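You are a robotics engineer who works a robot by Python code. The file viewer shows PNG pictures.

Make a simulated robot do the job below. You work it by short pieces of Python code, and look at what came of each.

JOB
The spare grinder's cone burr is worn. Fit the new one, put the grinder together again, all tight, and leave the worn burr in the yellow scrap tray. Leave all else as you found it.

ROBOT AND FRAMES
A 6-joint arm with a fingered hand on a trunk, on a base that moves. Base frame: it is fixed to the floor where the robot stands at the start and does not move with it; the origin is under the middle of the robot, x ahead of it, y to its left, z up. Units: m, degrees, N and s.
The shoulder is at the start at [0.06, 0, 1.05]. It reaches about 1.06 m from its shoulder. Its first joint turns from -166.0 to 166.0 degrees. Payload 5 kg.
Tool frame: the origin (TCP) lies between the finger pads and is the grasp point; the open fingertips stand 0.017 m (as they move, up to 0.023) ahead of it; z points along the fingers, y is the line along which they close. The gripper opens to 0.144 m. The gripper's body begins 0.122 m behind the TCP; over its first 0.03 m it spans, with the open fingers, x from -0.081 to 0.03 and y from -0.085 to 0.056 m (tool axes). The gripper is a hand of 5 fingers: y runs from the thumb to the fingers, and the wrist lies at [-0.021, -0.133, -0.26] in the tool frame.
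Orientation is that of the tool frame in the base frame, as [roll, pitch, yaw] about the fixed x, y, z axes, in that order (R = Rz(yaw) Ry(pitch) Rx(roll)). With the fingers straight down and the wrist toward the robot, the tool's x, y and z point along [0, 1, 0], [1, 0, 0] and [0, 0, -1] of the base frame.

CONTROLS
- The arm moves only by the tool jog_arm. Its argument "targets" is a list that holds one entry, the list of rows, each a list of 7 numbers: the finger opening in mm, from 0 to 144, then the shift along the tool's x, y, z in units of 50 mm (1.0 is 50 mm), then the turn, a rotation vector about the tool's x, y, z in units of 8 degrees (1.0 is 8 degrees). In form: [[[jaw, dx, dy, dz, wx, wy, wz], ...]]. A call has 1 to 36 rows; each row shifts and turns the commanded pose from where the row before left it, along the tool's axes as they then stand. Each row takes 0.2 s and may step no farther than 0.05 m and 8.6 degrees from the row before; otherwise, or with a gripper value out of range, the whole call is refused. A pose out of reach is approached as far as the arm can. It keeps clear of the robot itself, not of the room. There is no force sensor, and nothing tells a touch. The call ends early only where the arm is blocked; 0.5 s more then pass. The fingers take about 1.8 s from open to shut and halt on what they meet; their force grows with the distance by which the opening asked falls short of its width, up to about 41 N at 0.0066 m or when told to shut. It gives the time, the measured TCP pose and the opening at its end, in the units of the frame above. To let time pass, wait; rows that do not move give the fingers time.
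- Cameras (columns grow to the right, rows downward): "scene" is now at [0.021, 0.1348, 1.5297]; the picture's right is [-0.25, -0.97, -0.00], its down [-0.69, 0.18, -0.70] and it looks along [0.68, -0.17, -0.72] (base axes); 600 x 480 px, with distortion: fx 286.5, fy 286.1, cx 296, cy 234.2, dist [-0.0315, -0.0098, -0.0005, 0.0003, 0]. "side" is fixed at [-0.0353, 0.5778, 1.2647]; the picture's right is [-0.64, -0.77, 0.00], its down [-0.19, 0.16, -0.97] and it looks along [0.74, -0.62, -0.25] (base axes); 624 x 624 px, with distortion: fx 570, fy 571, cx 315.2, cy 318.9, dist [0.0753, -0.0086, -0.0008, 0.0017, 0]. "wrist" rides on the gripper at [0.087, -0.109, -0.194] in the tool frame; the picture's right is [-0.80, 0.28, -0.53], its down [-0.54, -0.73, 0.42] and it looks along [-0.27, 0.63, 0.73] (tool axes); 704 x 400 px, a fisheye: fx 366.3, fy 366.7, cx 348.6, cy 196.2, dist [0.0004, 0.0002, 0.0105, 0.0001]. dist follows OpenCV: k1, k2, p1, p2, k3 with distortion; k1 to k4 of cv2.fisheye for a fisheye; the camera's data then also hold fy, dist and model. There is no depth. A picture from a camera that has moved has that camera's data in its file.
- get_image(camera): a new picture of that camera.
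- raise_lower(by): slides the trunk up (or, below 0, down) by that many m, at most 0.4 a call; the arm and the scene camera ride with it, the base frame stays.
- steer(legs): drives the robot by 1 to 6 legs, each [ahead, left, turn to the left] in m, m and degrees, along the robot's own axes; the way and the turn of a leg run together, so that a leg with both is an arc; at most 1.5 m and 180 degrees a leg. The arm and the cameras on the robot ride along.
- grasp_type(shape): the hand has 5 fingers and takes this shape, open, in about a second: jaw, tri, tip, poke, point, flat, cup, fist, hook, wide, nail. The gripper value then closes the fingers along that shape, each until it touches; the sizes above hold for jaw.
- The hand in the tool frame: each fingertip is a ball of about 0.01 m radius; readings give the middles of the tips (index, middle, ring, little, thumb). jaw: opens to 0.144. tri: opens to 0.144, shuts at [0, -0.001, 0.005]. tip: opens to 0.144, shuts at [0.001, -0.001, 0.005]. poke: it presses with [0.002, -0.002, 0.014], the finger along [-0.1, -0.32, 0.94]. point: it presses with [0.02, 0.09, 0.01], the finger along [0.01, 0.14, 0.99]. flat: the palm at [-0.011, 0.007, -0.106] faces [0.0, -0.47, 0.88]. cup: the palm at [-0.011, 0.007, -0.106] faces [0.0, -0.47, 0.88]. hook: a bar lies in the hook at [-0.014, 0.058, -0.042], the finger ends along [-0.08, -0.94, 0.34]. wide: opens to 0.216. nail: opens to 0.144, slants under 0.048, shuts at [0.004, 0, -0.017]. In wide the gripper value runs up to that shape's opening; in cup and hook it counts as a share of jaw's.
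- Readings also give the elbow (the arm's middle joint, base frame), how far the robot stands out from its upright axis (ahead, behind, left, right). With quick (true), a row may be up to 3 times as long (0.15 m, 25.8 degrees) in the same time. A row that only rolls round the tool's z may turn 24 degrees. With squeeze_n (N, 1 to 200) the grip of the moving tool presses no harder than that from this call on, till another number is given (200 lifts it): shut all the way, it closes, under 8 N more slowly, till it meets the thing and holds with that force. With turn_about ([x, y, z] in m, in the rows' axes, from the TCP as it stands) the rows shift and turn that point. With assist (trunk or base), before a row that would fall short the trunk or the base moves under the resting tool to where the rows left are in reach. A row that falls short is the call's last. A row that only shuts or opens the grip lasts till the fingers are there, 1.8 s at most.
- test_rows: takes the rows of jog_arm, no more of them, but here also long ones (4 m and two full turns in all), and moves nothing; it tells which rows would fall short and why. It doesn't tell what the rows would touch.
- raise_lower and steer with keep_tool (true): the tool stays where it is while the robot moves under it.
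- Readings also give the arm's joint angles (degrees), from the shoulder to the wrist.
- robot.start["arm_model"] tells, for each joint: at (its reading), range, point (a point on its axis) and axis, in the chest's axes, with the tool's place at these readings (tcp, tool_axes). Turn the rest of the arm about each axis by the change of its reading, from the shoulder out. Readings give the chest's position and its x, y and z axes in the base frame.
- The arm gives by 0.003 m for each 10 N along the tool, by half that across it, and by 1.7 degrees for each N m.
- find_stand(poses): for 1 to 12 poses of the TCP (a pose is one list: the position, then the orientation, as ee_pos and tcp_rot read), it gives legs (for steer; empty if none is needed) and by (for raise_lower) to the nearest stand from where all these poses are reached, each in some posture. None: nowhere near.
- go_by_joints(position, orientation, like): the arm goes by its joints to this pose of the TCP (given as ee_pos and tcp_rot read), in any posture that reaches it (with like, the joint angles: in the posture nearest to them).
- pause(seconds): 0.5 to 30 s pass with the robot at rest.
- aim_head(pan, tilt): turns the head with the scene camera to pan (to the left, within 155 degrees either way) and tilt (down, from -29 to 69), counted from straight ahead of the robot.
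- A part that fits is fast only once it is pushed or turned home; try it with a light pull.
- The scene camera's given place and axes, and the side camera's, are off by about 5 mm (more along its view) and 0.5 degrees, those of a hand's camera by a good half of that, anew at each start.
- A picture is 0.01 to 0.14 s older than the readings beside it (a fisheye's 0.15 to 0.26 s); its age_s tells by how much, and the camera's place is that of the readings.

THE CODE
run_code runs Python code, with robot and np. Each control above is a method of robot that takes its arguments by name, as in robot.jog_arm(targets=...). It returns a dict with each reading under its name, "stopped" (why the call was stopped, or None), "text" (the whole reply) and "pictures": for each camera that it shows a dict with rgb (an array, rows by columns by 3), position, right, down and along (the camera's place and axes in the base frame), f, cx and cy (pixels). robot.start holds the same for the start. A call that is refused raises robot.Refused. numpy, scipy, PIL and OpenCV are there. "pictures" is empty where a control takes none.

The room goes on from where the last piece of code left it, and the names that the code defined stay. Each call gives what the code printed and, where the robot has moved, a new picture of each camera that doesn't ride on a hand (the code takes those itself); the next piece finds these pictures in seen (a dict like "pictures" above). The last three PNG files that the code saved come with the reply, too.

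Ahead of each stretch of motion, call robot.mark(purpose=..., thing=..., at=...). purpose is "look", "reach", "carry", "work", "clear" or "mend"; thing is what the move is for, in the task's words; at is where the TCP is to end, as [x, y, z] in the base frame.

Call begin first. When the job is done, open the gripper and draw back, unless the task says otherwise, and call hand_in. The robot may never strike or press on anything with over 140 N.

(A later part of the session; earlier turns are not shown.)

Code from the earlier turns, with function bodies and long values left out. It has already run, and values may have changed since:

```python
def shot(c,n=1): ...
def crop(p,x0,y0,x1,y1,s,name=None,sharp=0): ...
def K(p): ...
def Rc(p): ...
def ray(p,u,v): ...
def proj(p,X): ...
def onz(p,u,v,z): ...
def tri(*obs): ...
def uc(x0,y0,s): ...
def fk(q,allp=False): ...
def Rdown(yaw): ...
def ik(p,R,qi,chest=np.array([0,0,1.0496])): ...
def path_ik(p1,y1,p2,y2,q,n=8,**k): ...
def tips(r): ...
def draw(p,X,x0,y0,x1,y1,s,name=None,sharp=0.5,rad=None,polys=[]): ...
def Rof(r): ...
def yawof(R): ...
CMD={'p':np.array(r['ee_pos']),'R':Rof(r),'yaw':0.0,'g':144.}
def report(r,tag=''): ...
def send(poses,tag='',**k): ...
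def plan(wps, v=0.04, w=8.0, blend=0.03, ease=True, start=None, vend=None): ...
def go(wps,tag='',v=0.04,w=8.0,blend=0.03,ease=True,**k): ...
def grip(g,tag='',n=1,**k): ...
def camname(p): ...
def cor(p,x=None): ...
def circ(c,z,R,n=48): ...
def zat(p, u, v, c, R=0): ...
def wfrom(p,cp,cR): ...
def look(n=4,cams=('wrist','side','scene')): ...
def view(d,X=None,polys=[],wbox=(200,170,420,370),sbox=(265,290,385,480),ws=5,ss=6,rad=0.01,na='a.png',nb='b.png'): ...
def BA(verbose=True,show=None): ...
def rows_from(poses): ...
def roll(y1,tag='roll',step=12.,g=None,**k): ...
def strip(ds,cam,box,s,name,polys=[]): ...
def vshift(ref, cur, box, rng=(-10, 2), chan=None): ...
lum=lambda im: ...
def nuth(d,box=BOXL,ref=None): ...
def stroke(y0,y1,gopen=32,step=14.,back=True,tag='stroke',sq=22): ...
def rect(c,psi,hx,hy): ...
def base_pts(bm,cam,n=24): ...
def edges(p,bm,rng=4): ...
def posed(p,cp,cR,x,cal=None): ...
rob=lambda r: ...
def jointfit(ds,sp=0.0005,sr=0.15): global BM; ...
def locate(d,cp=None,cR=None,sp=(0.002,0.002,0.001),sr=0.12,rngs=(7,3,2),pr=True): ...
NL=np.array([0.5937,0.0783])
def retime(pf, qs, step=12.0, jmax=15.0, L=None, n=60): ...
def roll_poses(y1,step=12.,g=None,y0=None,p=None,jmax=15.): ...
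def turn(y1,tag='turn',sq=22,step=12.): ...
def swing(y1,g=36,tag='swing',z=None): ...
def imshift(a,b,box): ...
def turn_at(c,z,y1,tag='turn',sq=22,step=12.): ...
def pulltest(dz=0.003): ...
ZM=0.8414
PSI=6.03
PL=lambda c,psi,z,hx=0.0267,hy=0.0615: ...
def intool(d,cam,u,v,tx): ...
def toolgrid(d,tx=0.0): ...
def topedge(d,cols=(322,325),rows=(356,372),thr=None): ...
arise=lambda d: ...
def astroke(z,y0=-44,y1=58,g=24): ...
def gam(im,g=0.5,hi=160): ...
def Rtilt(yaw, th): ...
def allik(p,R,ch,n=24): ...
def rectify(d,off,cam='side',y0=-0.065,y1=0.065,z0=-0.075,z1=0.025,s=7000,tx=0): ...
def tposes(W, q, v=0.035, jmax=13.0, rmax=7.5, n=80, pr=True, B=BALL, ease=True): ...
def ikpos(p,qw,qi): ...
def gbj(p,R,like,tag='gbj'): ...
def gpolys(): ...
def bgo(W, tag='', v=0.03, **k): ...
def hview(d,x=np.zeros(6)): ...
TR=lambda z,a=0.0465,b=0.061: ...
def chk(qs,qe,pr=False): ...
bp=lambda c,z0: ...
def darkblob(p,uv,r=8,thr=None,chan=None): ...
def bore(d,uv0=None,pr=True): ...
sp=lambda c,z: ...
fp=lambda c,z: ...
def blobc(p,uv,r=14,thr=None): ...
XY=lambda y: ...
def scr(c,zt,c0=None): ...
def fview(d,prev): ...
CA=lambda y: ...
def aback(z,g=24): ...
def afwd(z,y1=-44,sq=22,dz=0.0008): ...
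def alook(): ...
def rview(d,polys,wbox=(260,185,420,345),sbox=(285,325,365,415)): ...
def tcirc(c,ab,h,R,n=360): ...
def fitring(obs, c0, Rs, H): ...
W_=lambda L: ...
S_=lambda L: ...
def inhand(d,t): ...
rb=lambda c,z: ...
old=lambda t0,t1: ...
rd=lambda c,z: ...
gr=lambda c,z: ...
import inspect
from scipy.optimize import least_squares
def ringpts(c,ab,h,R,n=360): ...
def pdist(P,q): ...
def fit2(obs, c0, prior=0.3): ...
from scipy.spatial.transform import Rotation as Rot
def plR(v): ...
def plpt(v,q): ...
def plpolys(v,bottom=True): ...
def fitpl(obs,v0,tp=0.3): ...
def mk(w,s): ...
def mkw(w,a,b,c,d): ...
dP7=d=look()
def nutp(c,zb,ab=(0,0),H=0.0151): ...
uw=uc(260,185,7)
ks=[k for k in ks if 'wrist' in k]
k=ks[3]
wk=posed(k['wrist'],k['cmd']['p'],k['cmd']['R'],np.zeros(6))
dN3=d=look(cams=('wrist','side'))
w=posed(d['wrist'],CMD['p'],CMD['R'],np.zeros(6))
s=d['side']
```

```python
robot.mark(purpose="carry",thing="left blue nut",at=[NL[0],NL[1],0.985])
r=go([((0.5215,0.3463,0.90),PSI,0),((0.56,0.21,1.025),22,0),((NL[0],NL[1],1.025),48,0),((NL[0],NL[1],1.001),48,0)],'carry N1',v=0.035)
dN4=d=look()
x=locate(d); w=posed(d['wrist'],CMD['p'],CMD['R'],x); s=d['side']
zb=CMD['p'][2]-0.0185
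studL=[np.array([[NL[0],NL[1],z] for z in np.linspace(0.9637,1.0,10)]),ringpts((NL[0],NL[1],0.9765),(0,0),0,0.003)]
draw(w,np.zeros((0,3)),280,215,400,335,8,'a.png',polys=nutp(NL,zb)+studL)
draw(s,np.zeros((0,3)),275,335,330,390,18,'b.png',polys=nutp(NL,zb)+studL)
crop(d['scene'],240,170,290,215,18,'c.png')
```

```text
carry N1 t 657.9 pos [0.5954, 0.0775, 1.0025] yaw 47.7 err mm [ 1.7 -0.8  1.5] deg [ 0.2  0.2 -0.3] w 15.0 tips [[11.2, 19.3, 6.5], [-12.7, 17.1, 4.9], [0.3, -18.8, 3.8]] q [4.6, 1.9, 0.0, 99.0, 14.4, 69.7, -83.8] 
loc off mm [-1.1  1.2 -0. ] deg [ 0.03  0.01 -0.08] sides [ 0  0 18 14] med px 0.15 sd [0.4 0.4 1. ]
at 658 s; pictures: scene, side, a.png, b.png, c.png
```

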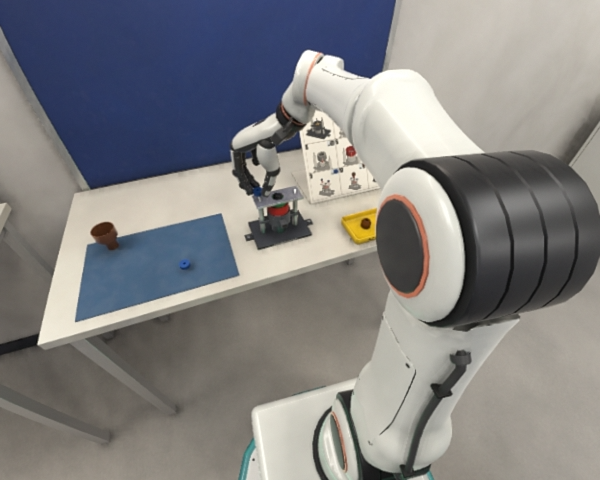

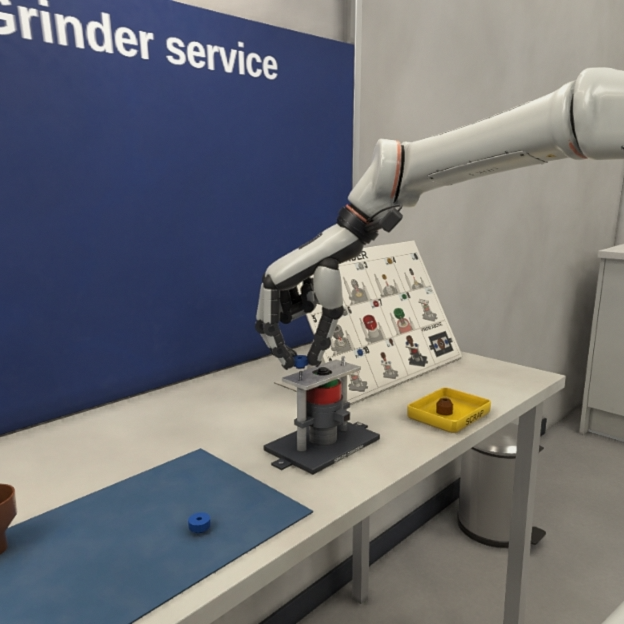

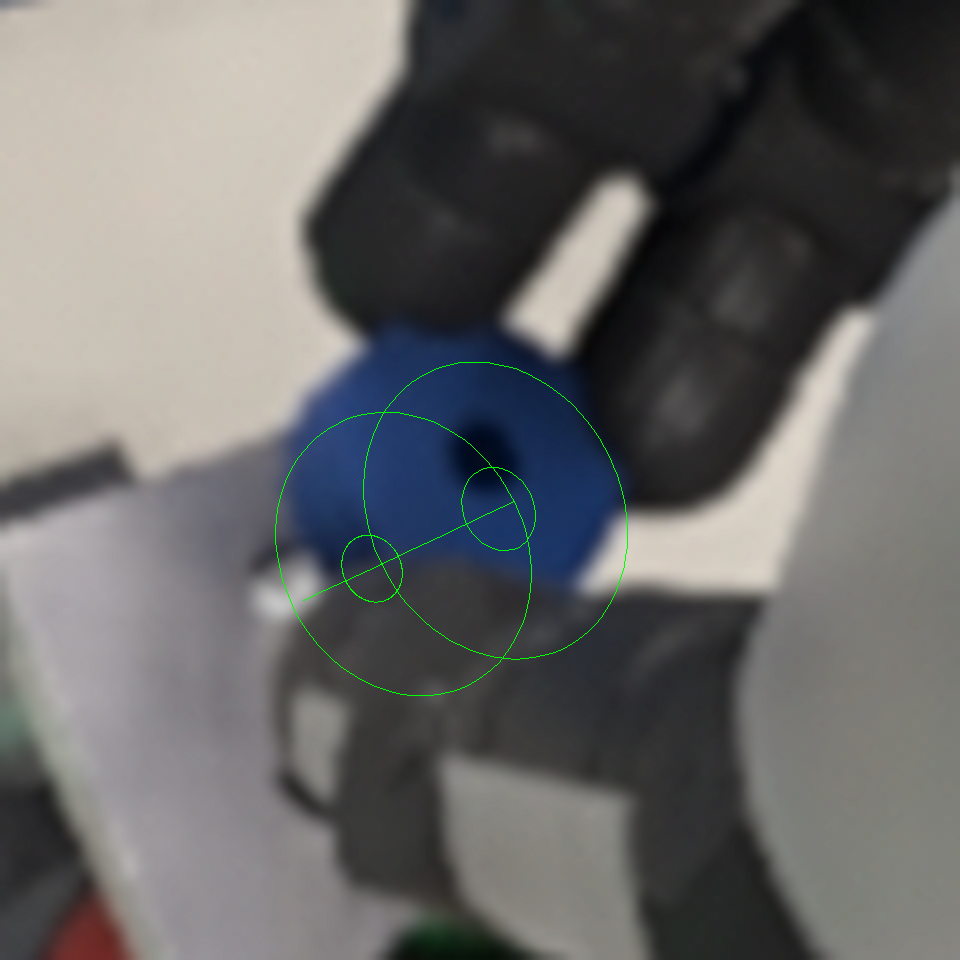

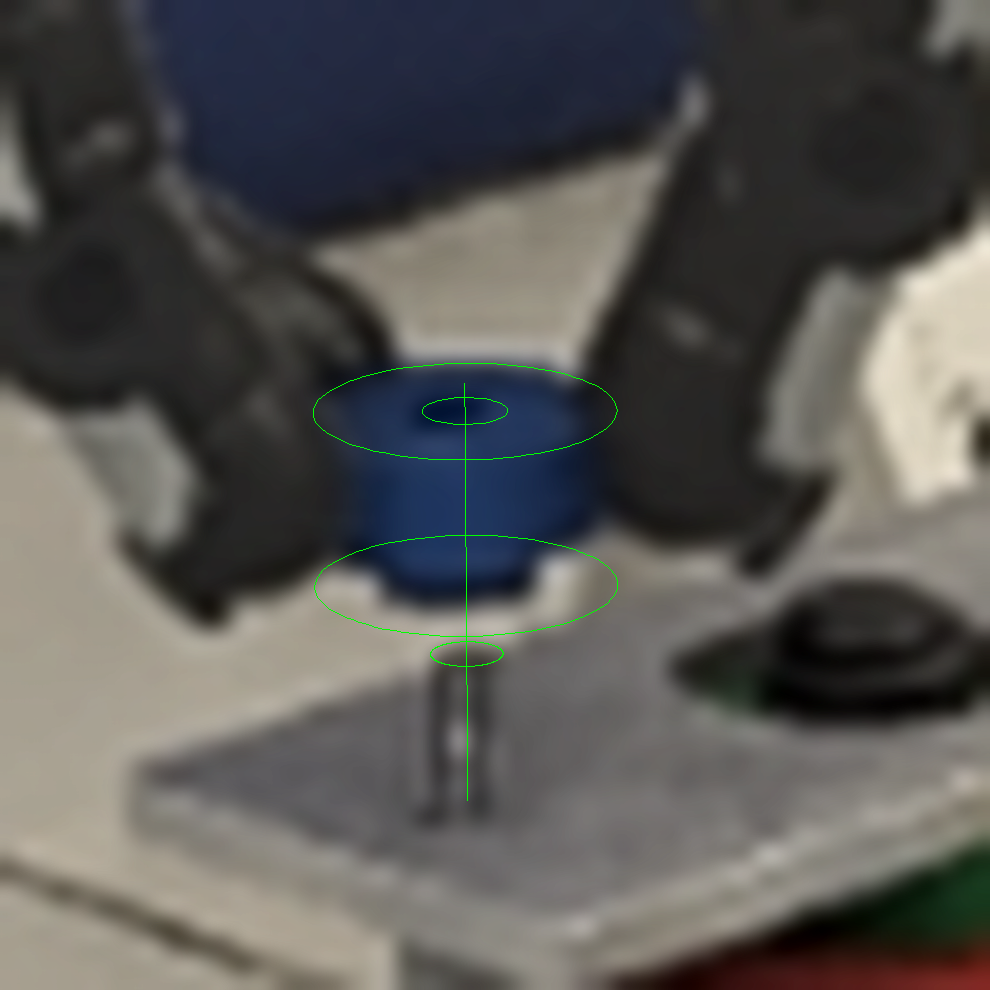

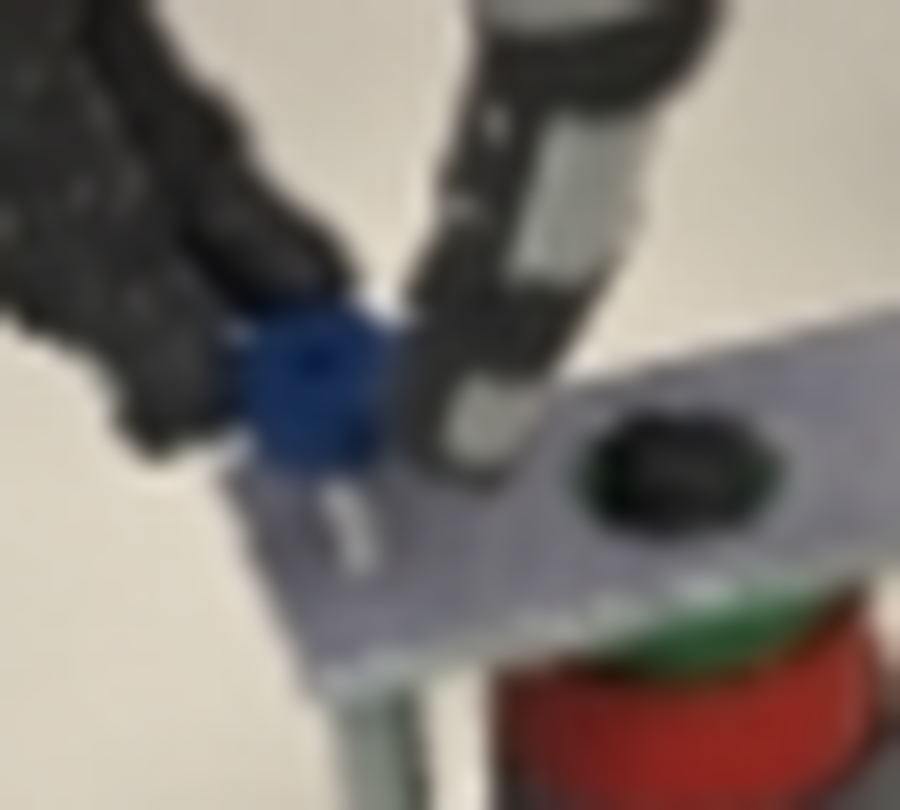

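```python
uw=uc(280,215,8); us=uc(275,335,18); un=uc(240,170,18); sc=d['scene']
def tri2(obs):
    f=least_squares(lambda P:np.concatenate([np.asarray(proj(c_,P[None]))[0]-np.array(u) for c_,u in obs]),np.array([0.6,0.05,0.98]),x_scale=1e-3)
    return f.x,np.round(f.fun,2)
print('nut hole',tri2([(w,uw(485,458)),(s,us(457,411))]))
print('stud base',tri2([(w,uw(282,598)),(s,us(459,815))]))
# stud from the earlier wrist picture at yaw PSI
k=dP7; wk=posed(k['wrist'],k['cmd']['p'],k['cmd']['R'],locate(k,cp=k['cmd']['p'],cR=k['cmd']['R']))
print('stud top',tri2([(wk,uc(230,185,7)(412,341)),(s,us(460,662))]))
draw(sc,np.zeros((0,3)),240,170,290,215,18,'c.png',polys=nutp(NL,zb)+studL+plpolys([0.5996,0.0316,0.9637,PSI,0,0],False))
g=dict(w); g['rgb']=(255*(w['rgb']/255.)**0.6).astype(np.uint8) if w['rgb'].dtype==np.uint8 else 255*(w['rgb']/255.)**0.6
draw(g,np.zeros((0,3)),200,150,460,390,4,'a.png',polys=studL+plpolys([0.5996,0.0316,0.9637,PSI,0,0],False))
```

```text
nut hole (array([0.5922, 0.0821, 0.9997]), array([-0.31,  0.41, -0.98, -0.64]))
stud base (array([0.5926, 0.0792, 0.9625]), array([ 0.15, -0.21,  0.46,  0.25]))
loc off mm [ 0.5  0.  -1.3] deg [ 0.04 -0.02 -0.02] sides [ 8  4 18 22] med px 0.17 sd [0.3 0.3 0.4]
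stud top (array([0.5948, 0.078 , 0.9754]), array([-0.  , -0.01,  0.02,  0.01]))
at 658 s; pictures: c.png, a.png
```

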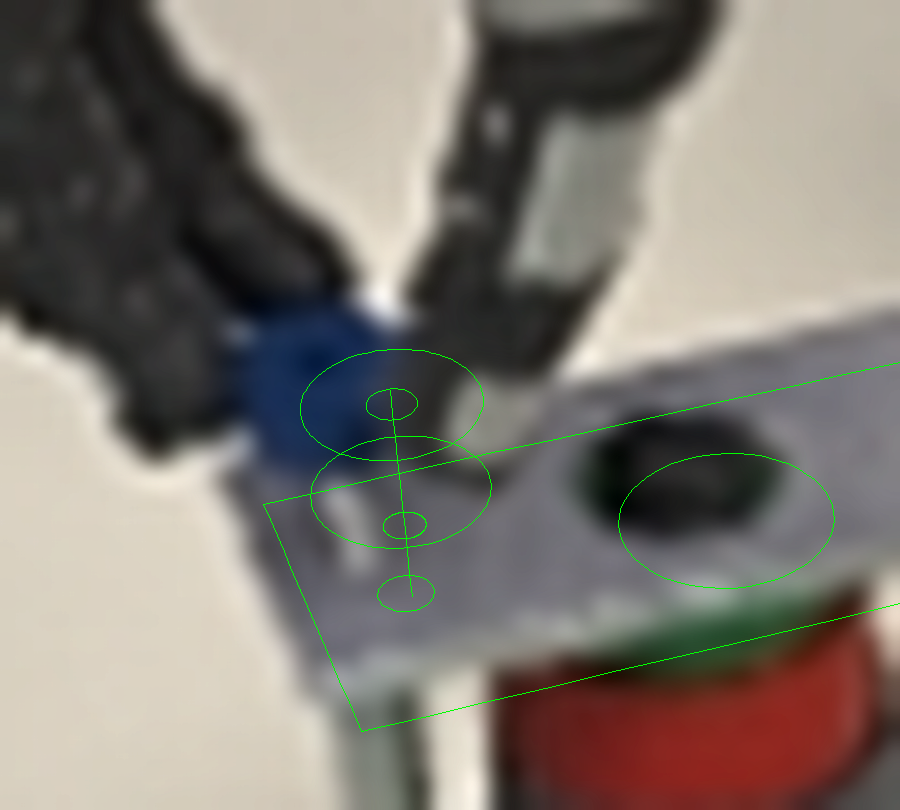

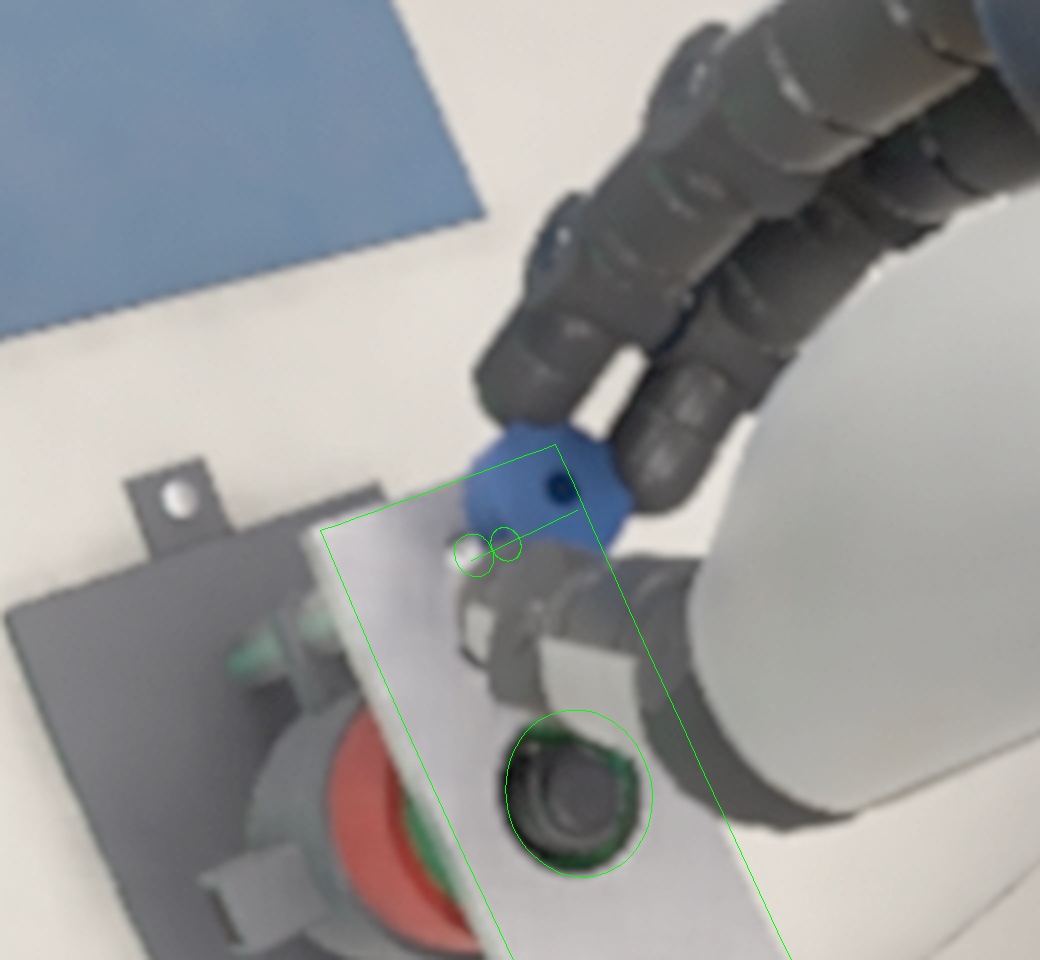

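```python
dN5=d=look(n=14)
def enh(p,g=0.6,lo=0,hi=255):
    q=dict(p); a=np.clip((np.asarray(p['rgb'],float)-lo)/(hi-lo),0,1)**g*255
    q['rgb']=a.astype(np.asarray(p['rgb']).dtype); return q
x=locate(d); w=posed(d['wrist'],CMD['p'],CMD['R'],x); s=d['side']; sc=d['scene']
print(d['r']['fingertips'],d['r']['grip_width'],d['r']['ee_pos'],d['r']['time_s'])
crop(enh(w,0.6,0,170),300,235,380,315,13,'a.png')
crop(enh(s,0.6,0,170),282,345,322,385,25,'b.png')
crop(enh(sc,0.6,0,200),243,178,278,213,28,'c.png')
```

```text
loc off mm [-1.1  1.2 -0. ] deg [ 0.03  0.01 -0.08] sides [ 0  0 18 14] med px 0.15 sd [0.4 0.4 1. ]
[[0.0112, 0.0193, 0.0065], [-0.0127, 0.0171, 0.0049], [-0.0368, -0.0065, -0.0932], [-0.0525, -0.0081, -0.1008], [0.0003, -0.0188, 0.0038]] 0.015 [0.5954, 0.0775, 1.0025] 657.9
at 658 s; pictures: a.png, b.png, c.png
```

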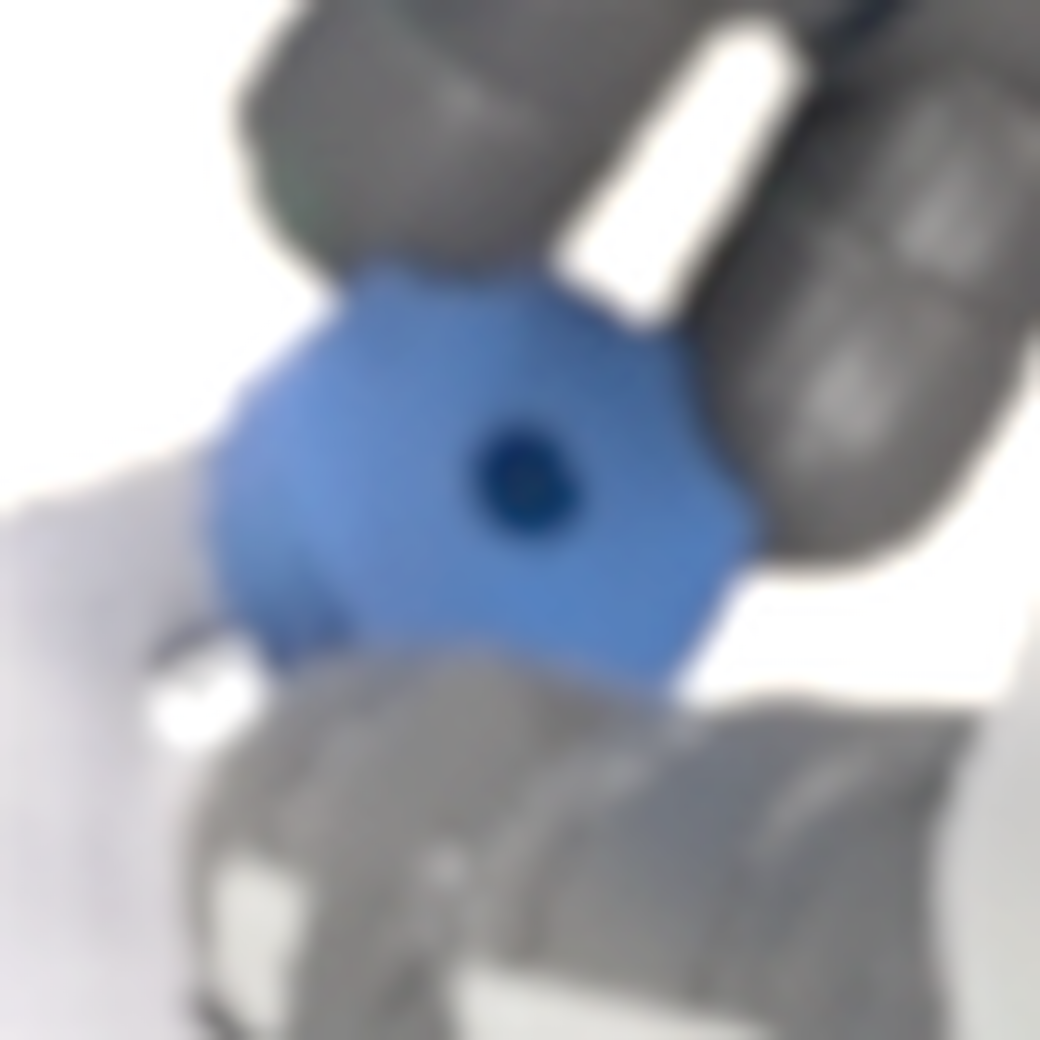

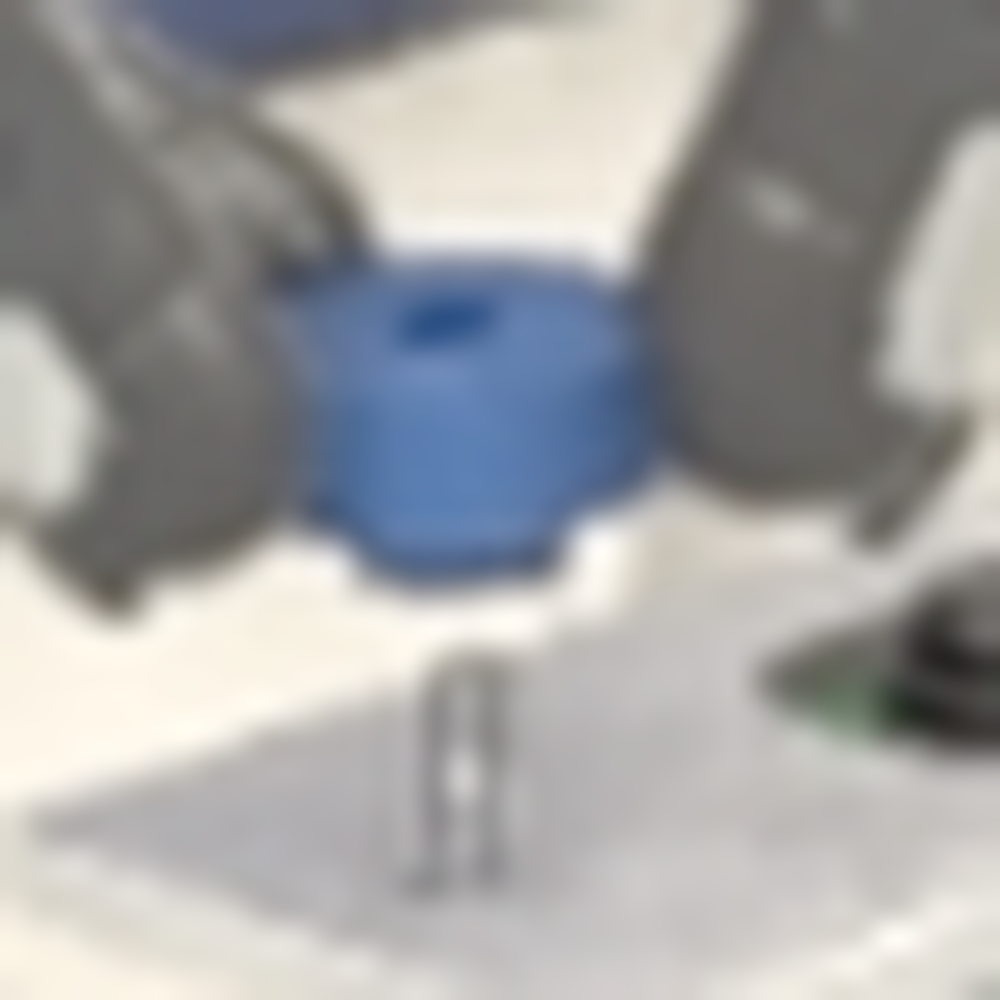

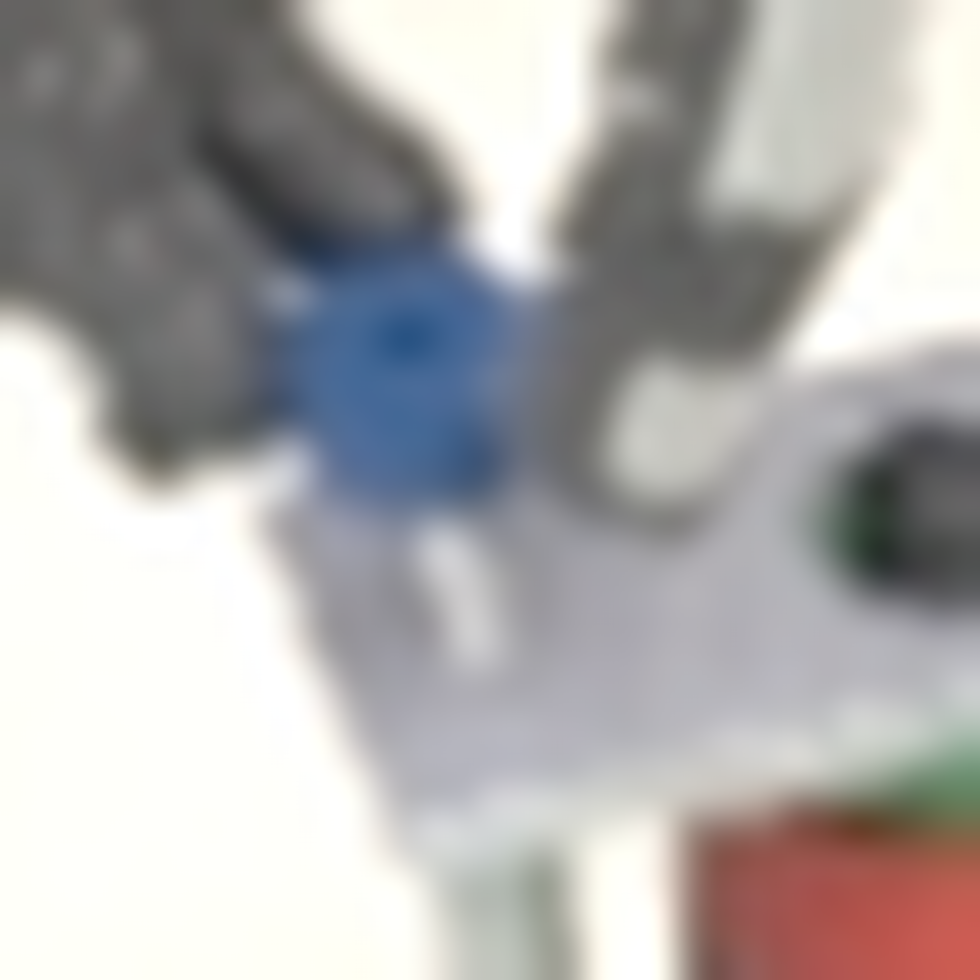

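```python
uw=uc(300,235,13); us=uc(282,345,25); un=uc(243,178,28)
RN,HN,HB,RC=0.0130,0.0151,0.0110,0.0063
def P1(cam,X): return np.asarray(proj(cam,np.atleast_2d(X)))
def fitnut(pts,edges,stud,c0,ZP=0.9630,pr=True):
    # pts: (cam,px,h) points on nut axis at depth h under top; edges: (cam,[px],R,h); stud: (cam,px,z,wt): each camera is shifted in the image to match the stud
    sh={}
    for cam,px,z,wt in stud:
        sh.setdefault(id(cam),[]).append((np.array(px)-P1(cam,[c0[0],c0[1],z])[0],wt))
    sh={k:sum(a*b for a,b in v)/sum(b for a,b in v) for k,v in sh.items()}
    def geo(v):
        top=np.array([c0[0],c0[1],c0[2]])+v[:3]*1e-3; ab=v[3:5]/57.3
        ax=np.array([ab[0],ab[1],1]);ax/=np.linalg.norm(ax); return top,ab,ax
    def res(v):
        top,ab,ax=geo(v); out=[]
        for cam,px,h,wt in pts: out+=list(wt*(P1(cam,top-ax*h)[0]+sh[id(cam)]-np.array(px)))
        for cam,L,R,h,wt in edges:
            R=R+v[5]*1e-3 if R>0.01 else R
            P=P1(cam,ringpts(top,ab,-h,R,120))+sh[id(cam)]
            out+=[wt*pdist(P,np.array(q)) for q in L]
        return np.r_[out,v[3:5]*0.05,v[5]*0.5]
    f=least_squares(res,np.array([.1,.1,.1,.1,.1,.01]))
    top,ab,ax=geo(f.x); bot=top-ax*HN
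    if pr: print('top off',np.round((top[:2]-c0[:2])*1e3,1),'bottom off',np.round((bot[:2]-c0[:2])*1e3,1),'z bot',bot[2].round(4),'lean',np.round(f.x[3:5],1),'dR',f.x[5].round(1),'res',np.round(f.fun,1), {k:np.round(v,1) for k,v in sh.items()}.values())
    return top,ab,bot
pts=[(w,uw(526,482),0,1.5),(s,us(447,323),0,2.5),(s,us(460,560),HN,2.5),(sc,un(405,338),0,1.5)]
edges=[(w,W_([(208,510),(225,600),(270,665),(215,450)]),RN,HB,1),(w,W_([(600,298),(735,585),(690,680),(755,520)]),RN,0,1),
       (s,S_([(480,262),(560,270)]),RN,0,1),(s,S_([(610,505),(330,535)]),RN,HB,1)]
stud=[(w,uw(195,700),0.963,1),(s,us(464,875),0.963,1),(s,us(468,668),0.9756,1),(sc,un(475,660),0.963,1)]
c0=np.array([NL[0],NL[1],0.9976])
top,ab,bot=fitnut(pts,edges,stud,c0)
top,ab,bot=fitnut(pts[:3],edges,stud,c0)
```

```text
top off [1.2 2.4] bottom off [0.2 1.1] z bot 0.9834 lean [3.6 4.9] dR -0.6 res [ 0.5  1.4 -2.8 -1.3 -1.2 -1.   0.4  0.3  0.2  0.5  1.5  0.2  0.7  0.2  0.   1.7  0.9  0.9  0.1  0.9  0.2  0.2 -0.3] dict_values([array([-2.4, -1.4]), array([-0.3, -0. ]), array([-2.9, -1.8])])
top off [1.2 2.4] bottom off [0.2 1.1] z bot 0.9834 lean [3.5 4.9] dR -0.6 res [ 0.5  1.5 -2.8 -1.3 -1.2 -0.9  0.2  0.5  1.5  0.2  0.7  0.2  0.   1.7  0.9  0.9  0.1  0.9  0.2  0.2 -0.3] dict_values([array([-2.4, -1.4]), array([-0.3, -0. ]), array([-2.9, -1.8])])
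at 658 s; pictures: none, as the robot has not moved
```

```python
r=go([((NL[0]-0.0002,NL[1]-0.0013,0.9955),48,0)],'align N1',v=0.002)
dN6=d=look(n=12)
x=locate(d); w=posed(d['wrist'],CMD['p'],CMD['R'],x); s=d['side']; sc=d['scene']
crop(enh(w,0.6,0,230),300,235,380,315,13,'a.png')
crop(enh(s,0.6,0,200),282,345,322,385,25,'b.png')
crop(enh(sc,0.6,0,220),243,178,278,213,28,'c.png')
```

```text
align N1 t 659.1 pos [0.5957, 0.0756, 0.9968] yaw 47.6 err mm [ 2.2 -1.4  1.3] deg [-0.   0.1 -0.4] w 15.3 tips [[13.0, 17.9, 6.6], [-12.7, 17.1, 4.9], [-0.7, -18.9, 3.8]] q [4.7, 2.1, 0.0, 99.5, 14.8, 69.0, -84.0] 
Traceback (most recent call last):
  File "code176", line 3, in <module>
    x=locate(d); w=posed(d['wrist'],CMD['p'],CMD['R'],x); s=d['side']; sc=d['scene']
  File "code23", line 24, in locate
    q=posed(d['wrist'],cp,cR,x);I,U_,N_=edges(q,BM,rg)
                                        ~~~~~^^^^^^^^^
TypeError: 'list' object is not callable
at 659 s; pictures: scene, side
```

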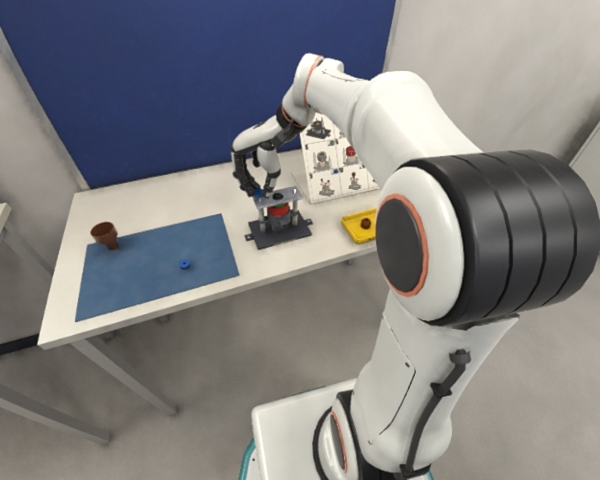

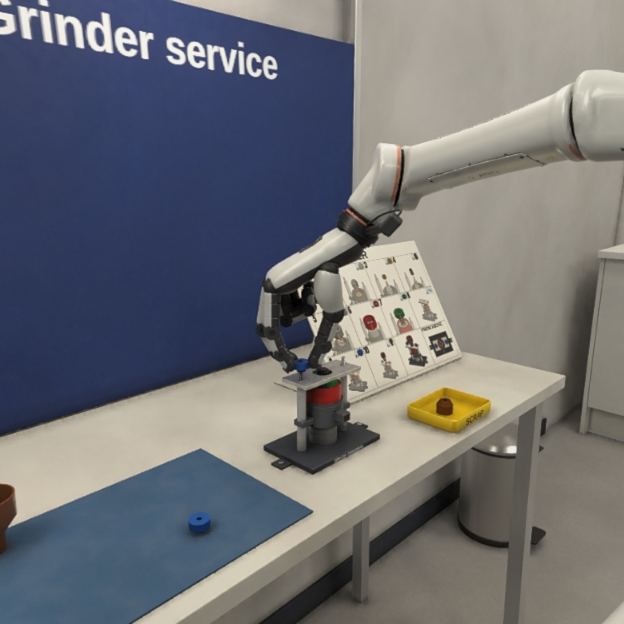

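```python
import linecache
import re
L=linecache.getlines('code22'); j=[i for i,l in enumerate(L) if l.startswith('def edges')][0]
k_=j+1
while L[k_].startswith(' '): k_+=1
exec(''.join(L[j:k_]),globals())
SRC={}
for i in range(1,180):
    L=linecache.getlines('code%d'%i)
    for j,l in enumerate(L):
        m=re.match(r'def (\w+)',l)
        if m: SRC[m.group(1)]=i
print([n for n in SRC if not callable(globals().get(n))])
d=dN6
x=locate(d); w=posed(d['wrist'],CMD['p'],CMD['R'],x); s=d['side']; sc=d['scene']
crop(enh(w,0.6,0,230),300,235,380,315,13,'a.png')
crop(enh(s,0.6,0,200),282,345,322,385,25,'b.png')
crop(enh(sc,0.6,0,220),243,178,278,213,28,'c.png')
```

```text
[]
loc off mm [-1.6  0.5 -0.1] deg [ 0.02  0.02 -0.14] sides [ 0  0 18 14] med px 0.18 sd [0.4 0.4 1. ]
at 659 s; pictures: a.png, b.png, c.png
```

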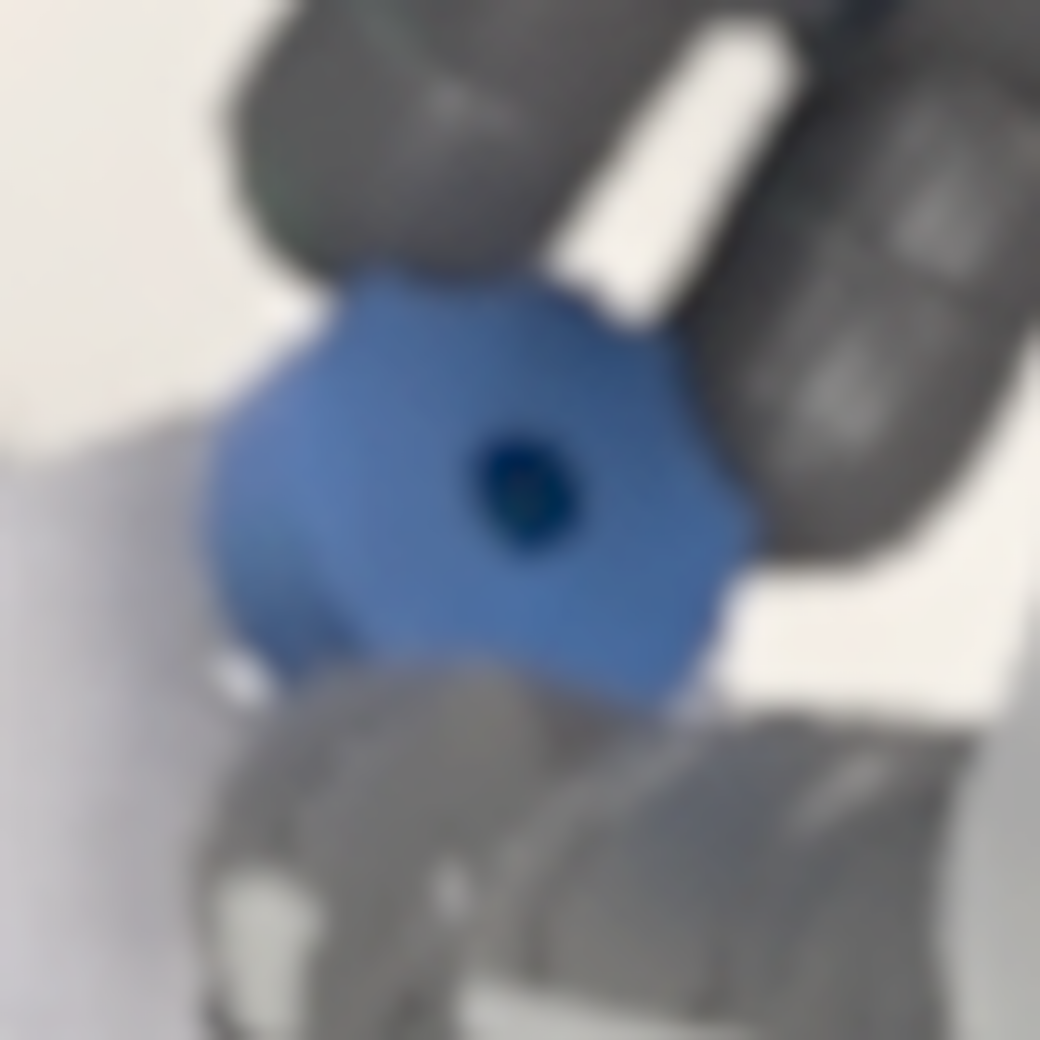

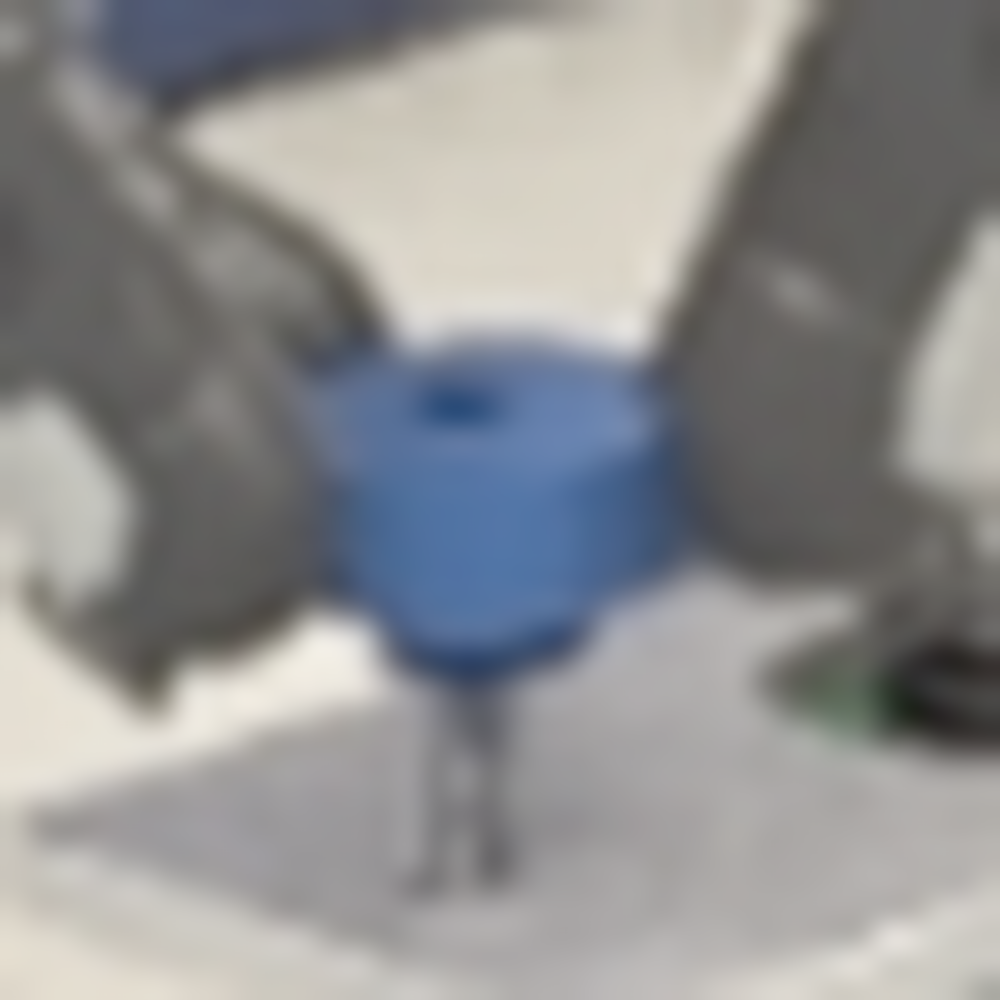

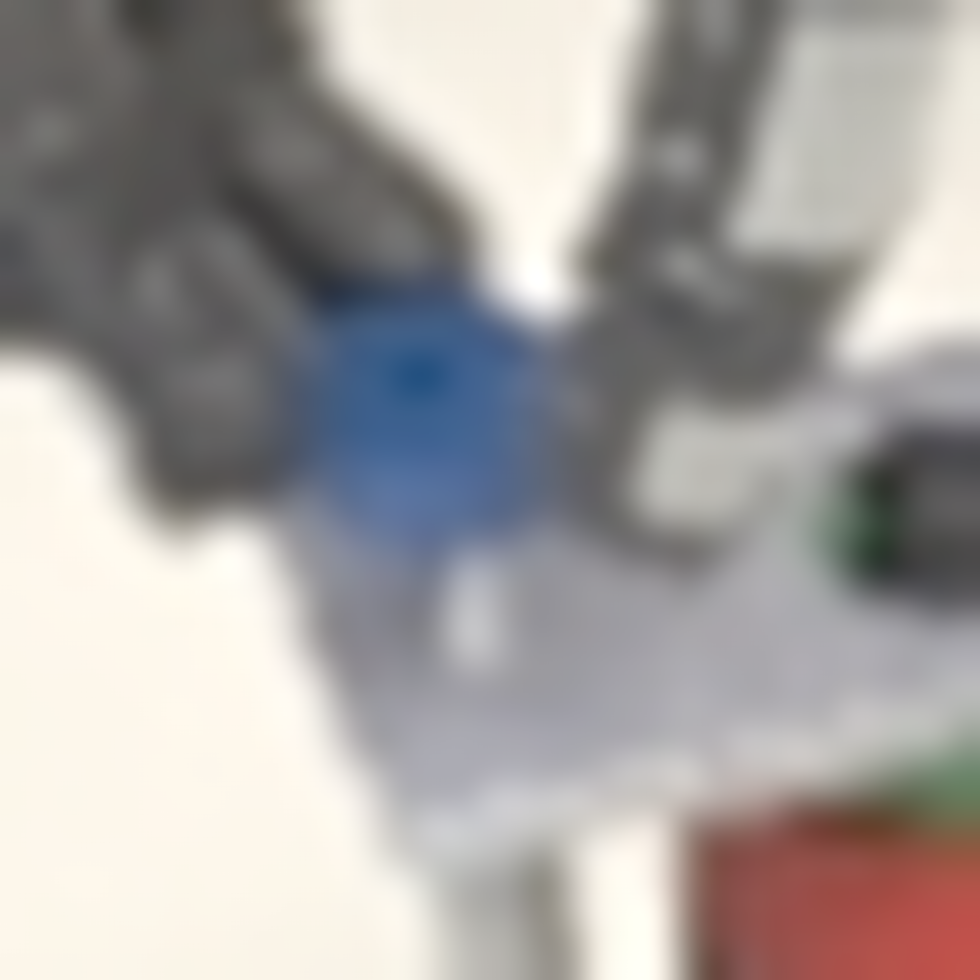

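```python
def upright(ab_deg,bot,shift,n=3,tag='upright'):
    a=np.array([np.tan(np.radians(ab_deg[0])),np.tan(np.radians(ab_deg[1])),1.]);a/=np.linalg.norm(a)
    rv=np.cross(a,[0,0,1.]); rv=rv/np.linalg.norm(rv)*np.arccos(a[2])
    p0=CMD['p'].copy();R0=CMD['R'].copy();ps=[]
    for t in np.linspace(0,1,n+1)[1:]:
        Q=Rot.from_rotvec(rv*t).as_matrix()
        ps.append((bot+np.array(shift)*t+Q@(p0-bot),Q@R0,CMD['g']))
    return send(ps,tag)
botc=CMD['p']+np.array([0.0005,0.001,-0.0176])
r=upright((2,4.7),botc,(0.0012,0,0))
def nutlook(wb=(300,235,380,315),sb=(282,345,322,385),cb=(243,178,278,213)):
    d=look(n=12)
    x=locate(d); w=posed(d['wrist'],CMD['p'],CMD['R'],x); s=cor(d['side']); sc=d['scene']
    crop(enh(w,0.6,0,230),*wb,13,'a.png')
    crop(enh(s,0.6,0,200),*sb,25,'b.png')
    crop(enh(sc,0.6,0,220),*cb,28,'c.png')
    return d,x,w,s,sc
dN7,x,w,s,sc=nutlook()
```

```text
upright t 660.0 pos [0.596, 0.0741, 0.9953] yaw 48.0 err mm [ 1.9 -1.5 -0. ] deg [ 0.1 -0.   0. ] w 15.3 tips [[13.0, 17.9, 6.6], [-12.7, 17.1, 4.9], [-0.7, -18.9, 3.8]] q [7.7, 1.4, 0.0, 102.3, 22.7, 68.8, -90.9] 
loc off mm [-1.4 -2.8 -0.2] deg [-0.02  0.01 -0.02] sides [ 0  0 13 13] med px 0.10 sd [0.4 0.4 1. ]
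at 660 s; pictures: scene, side, a.png, b.png, c.png
```

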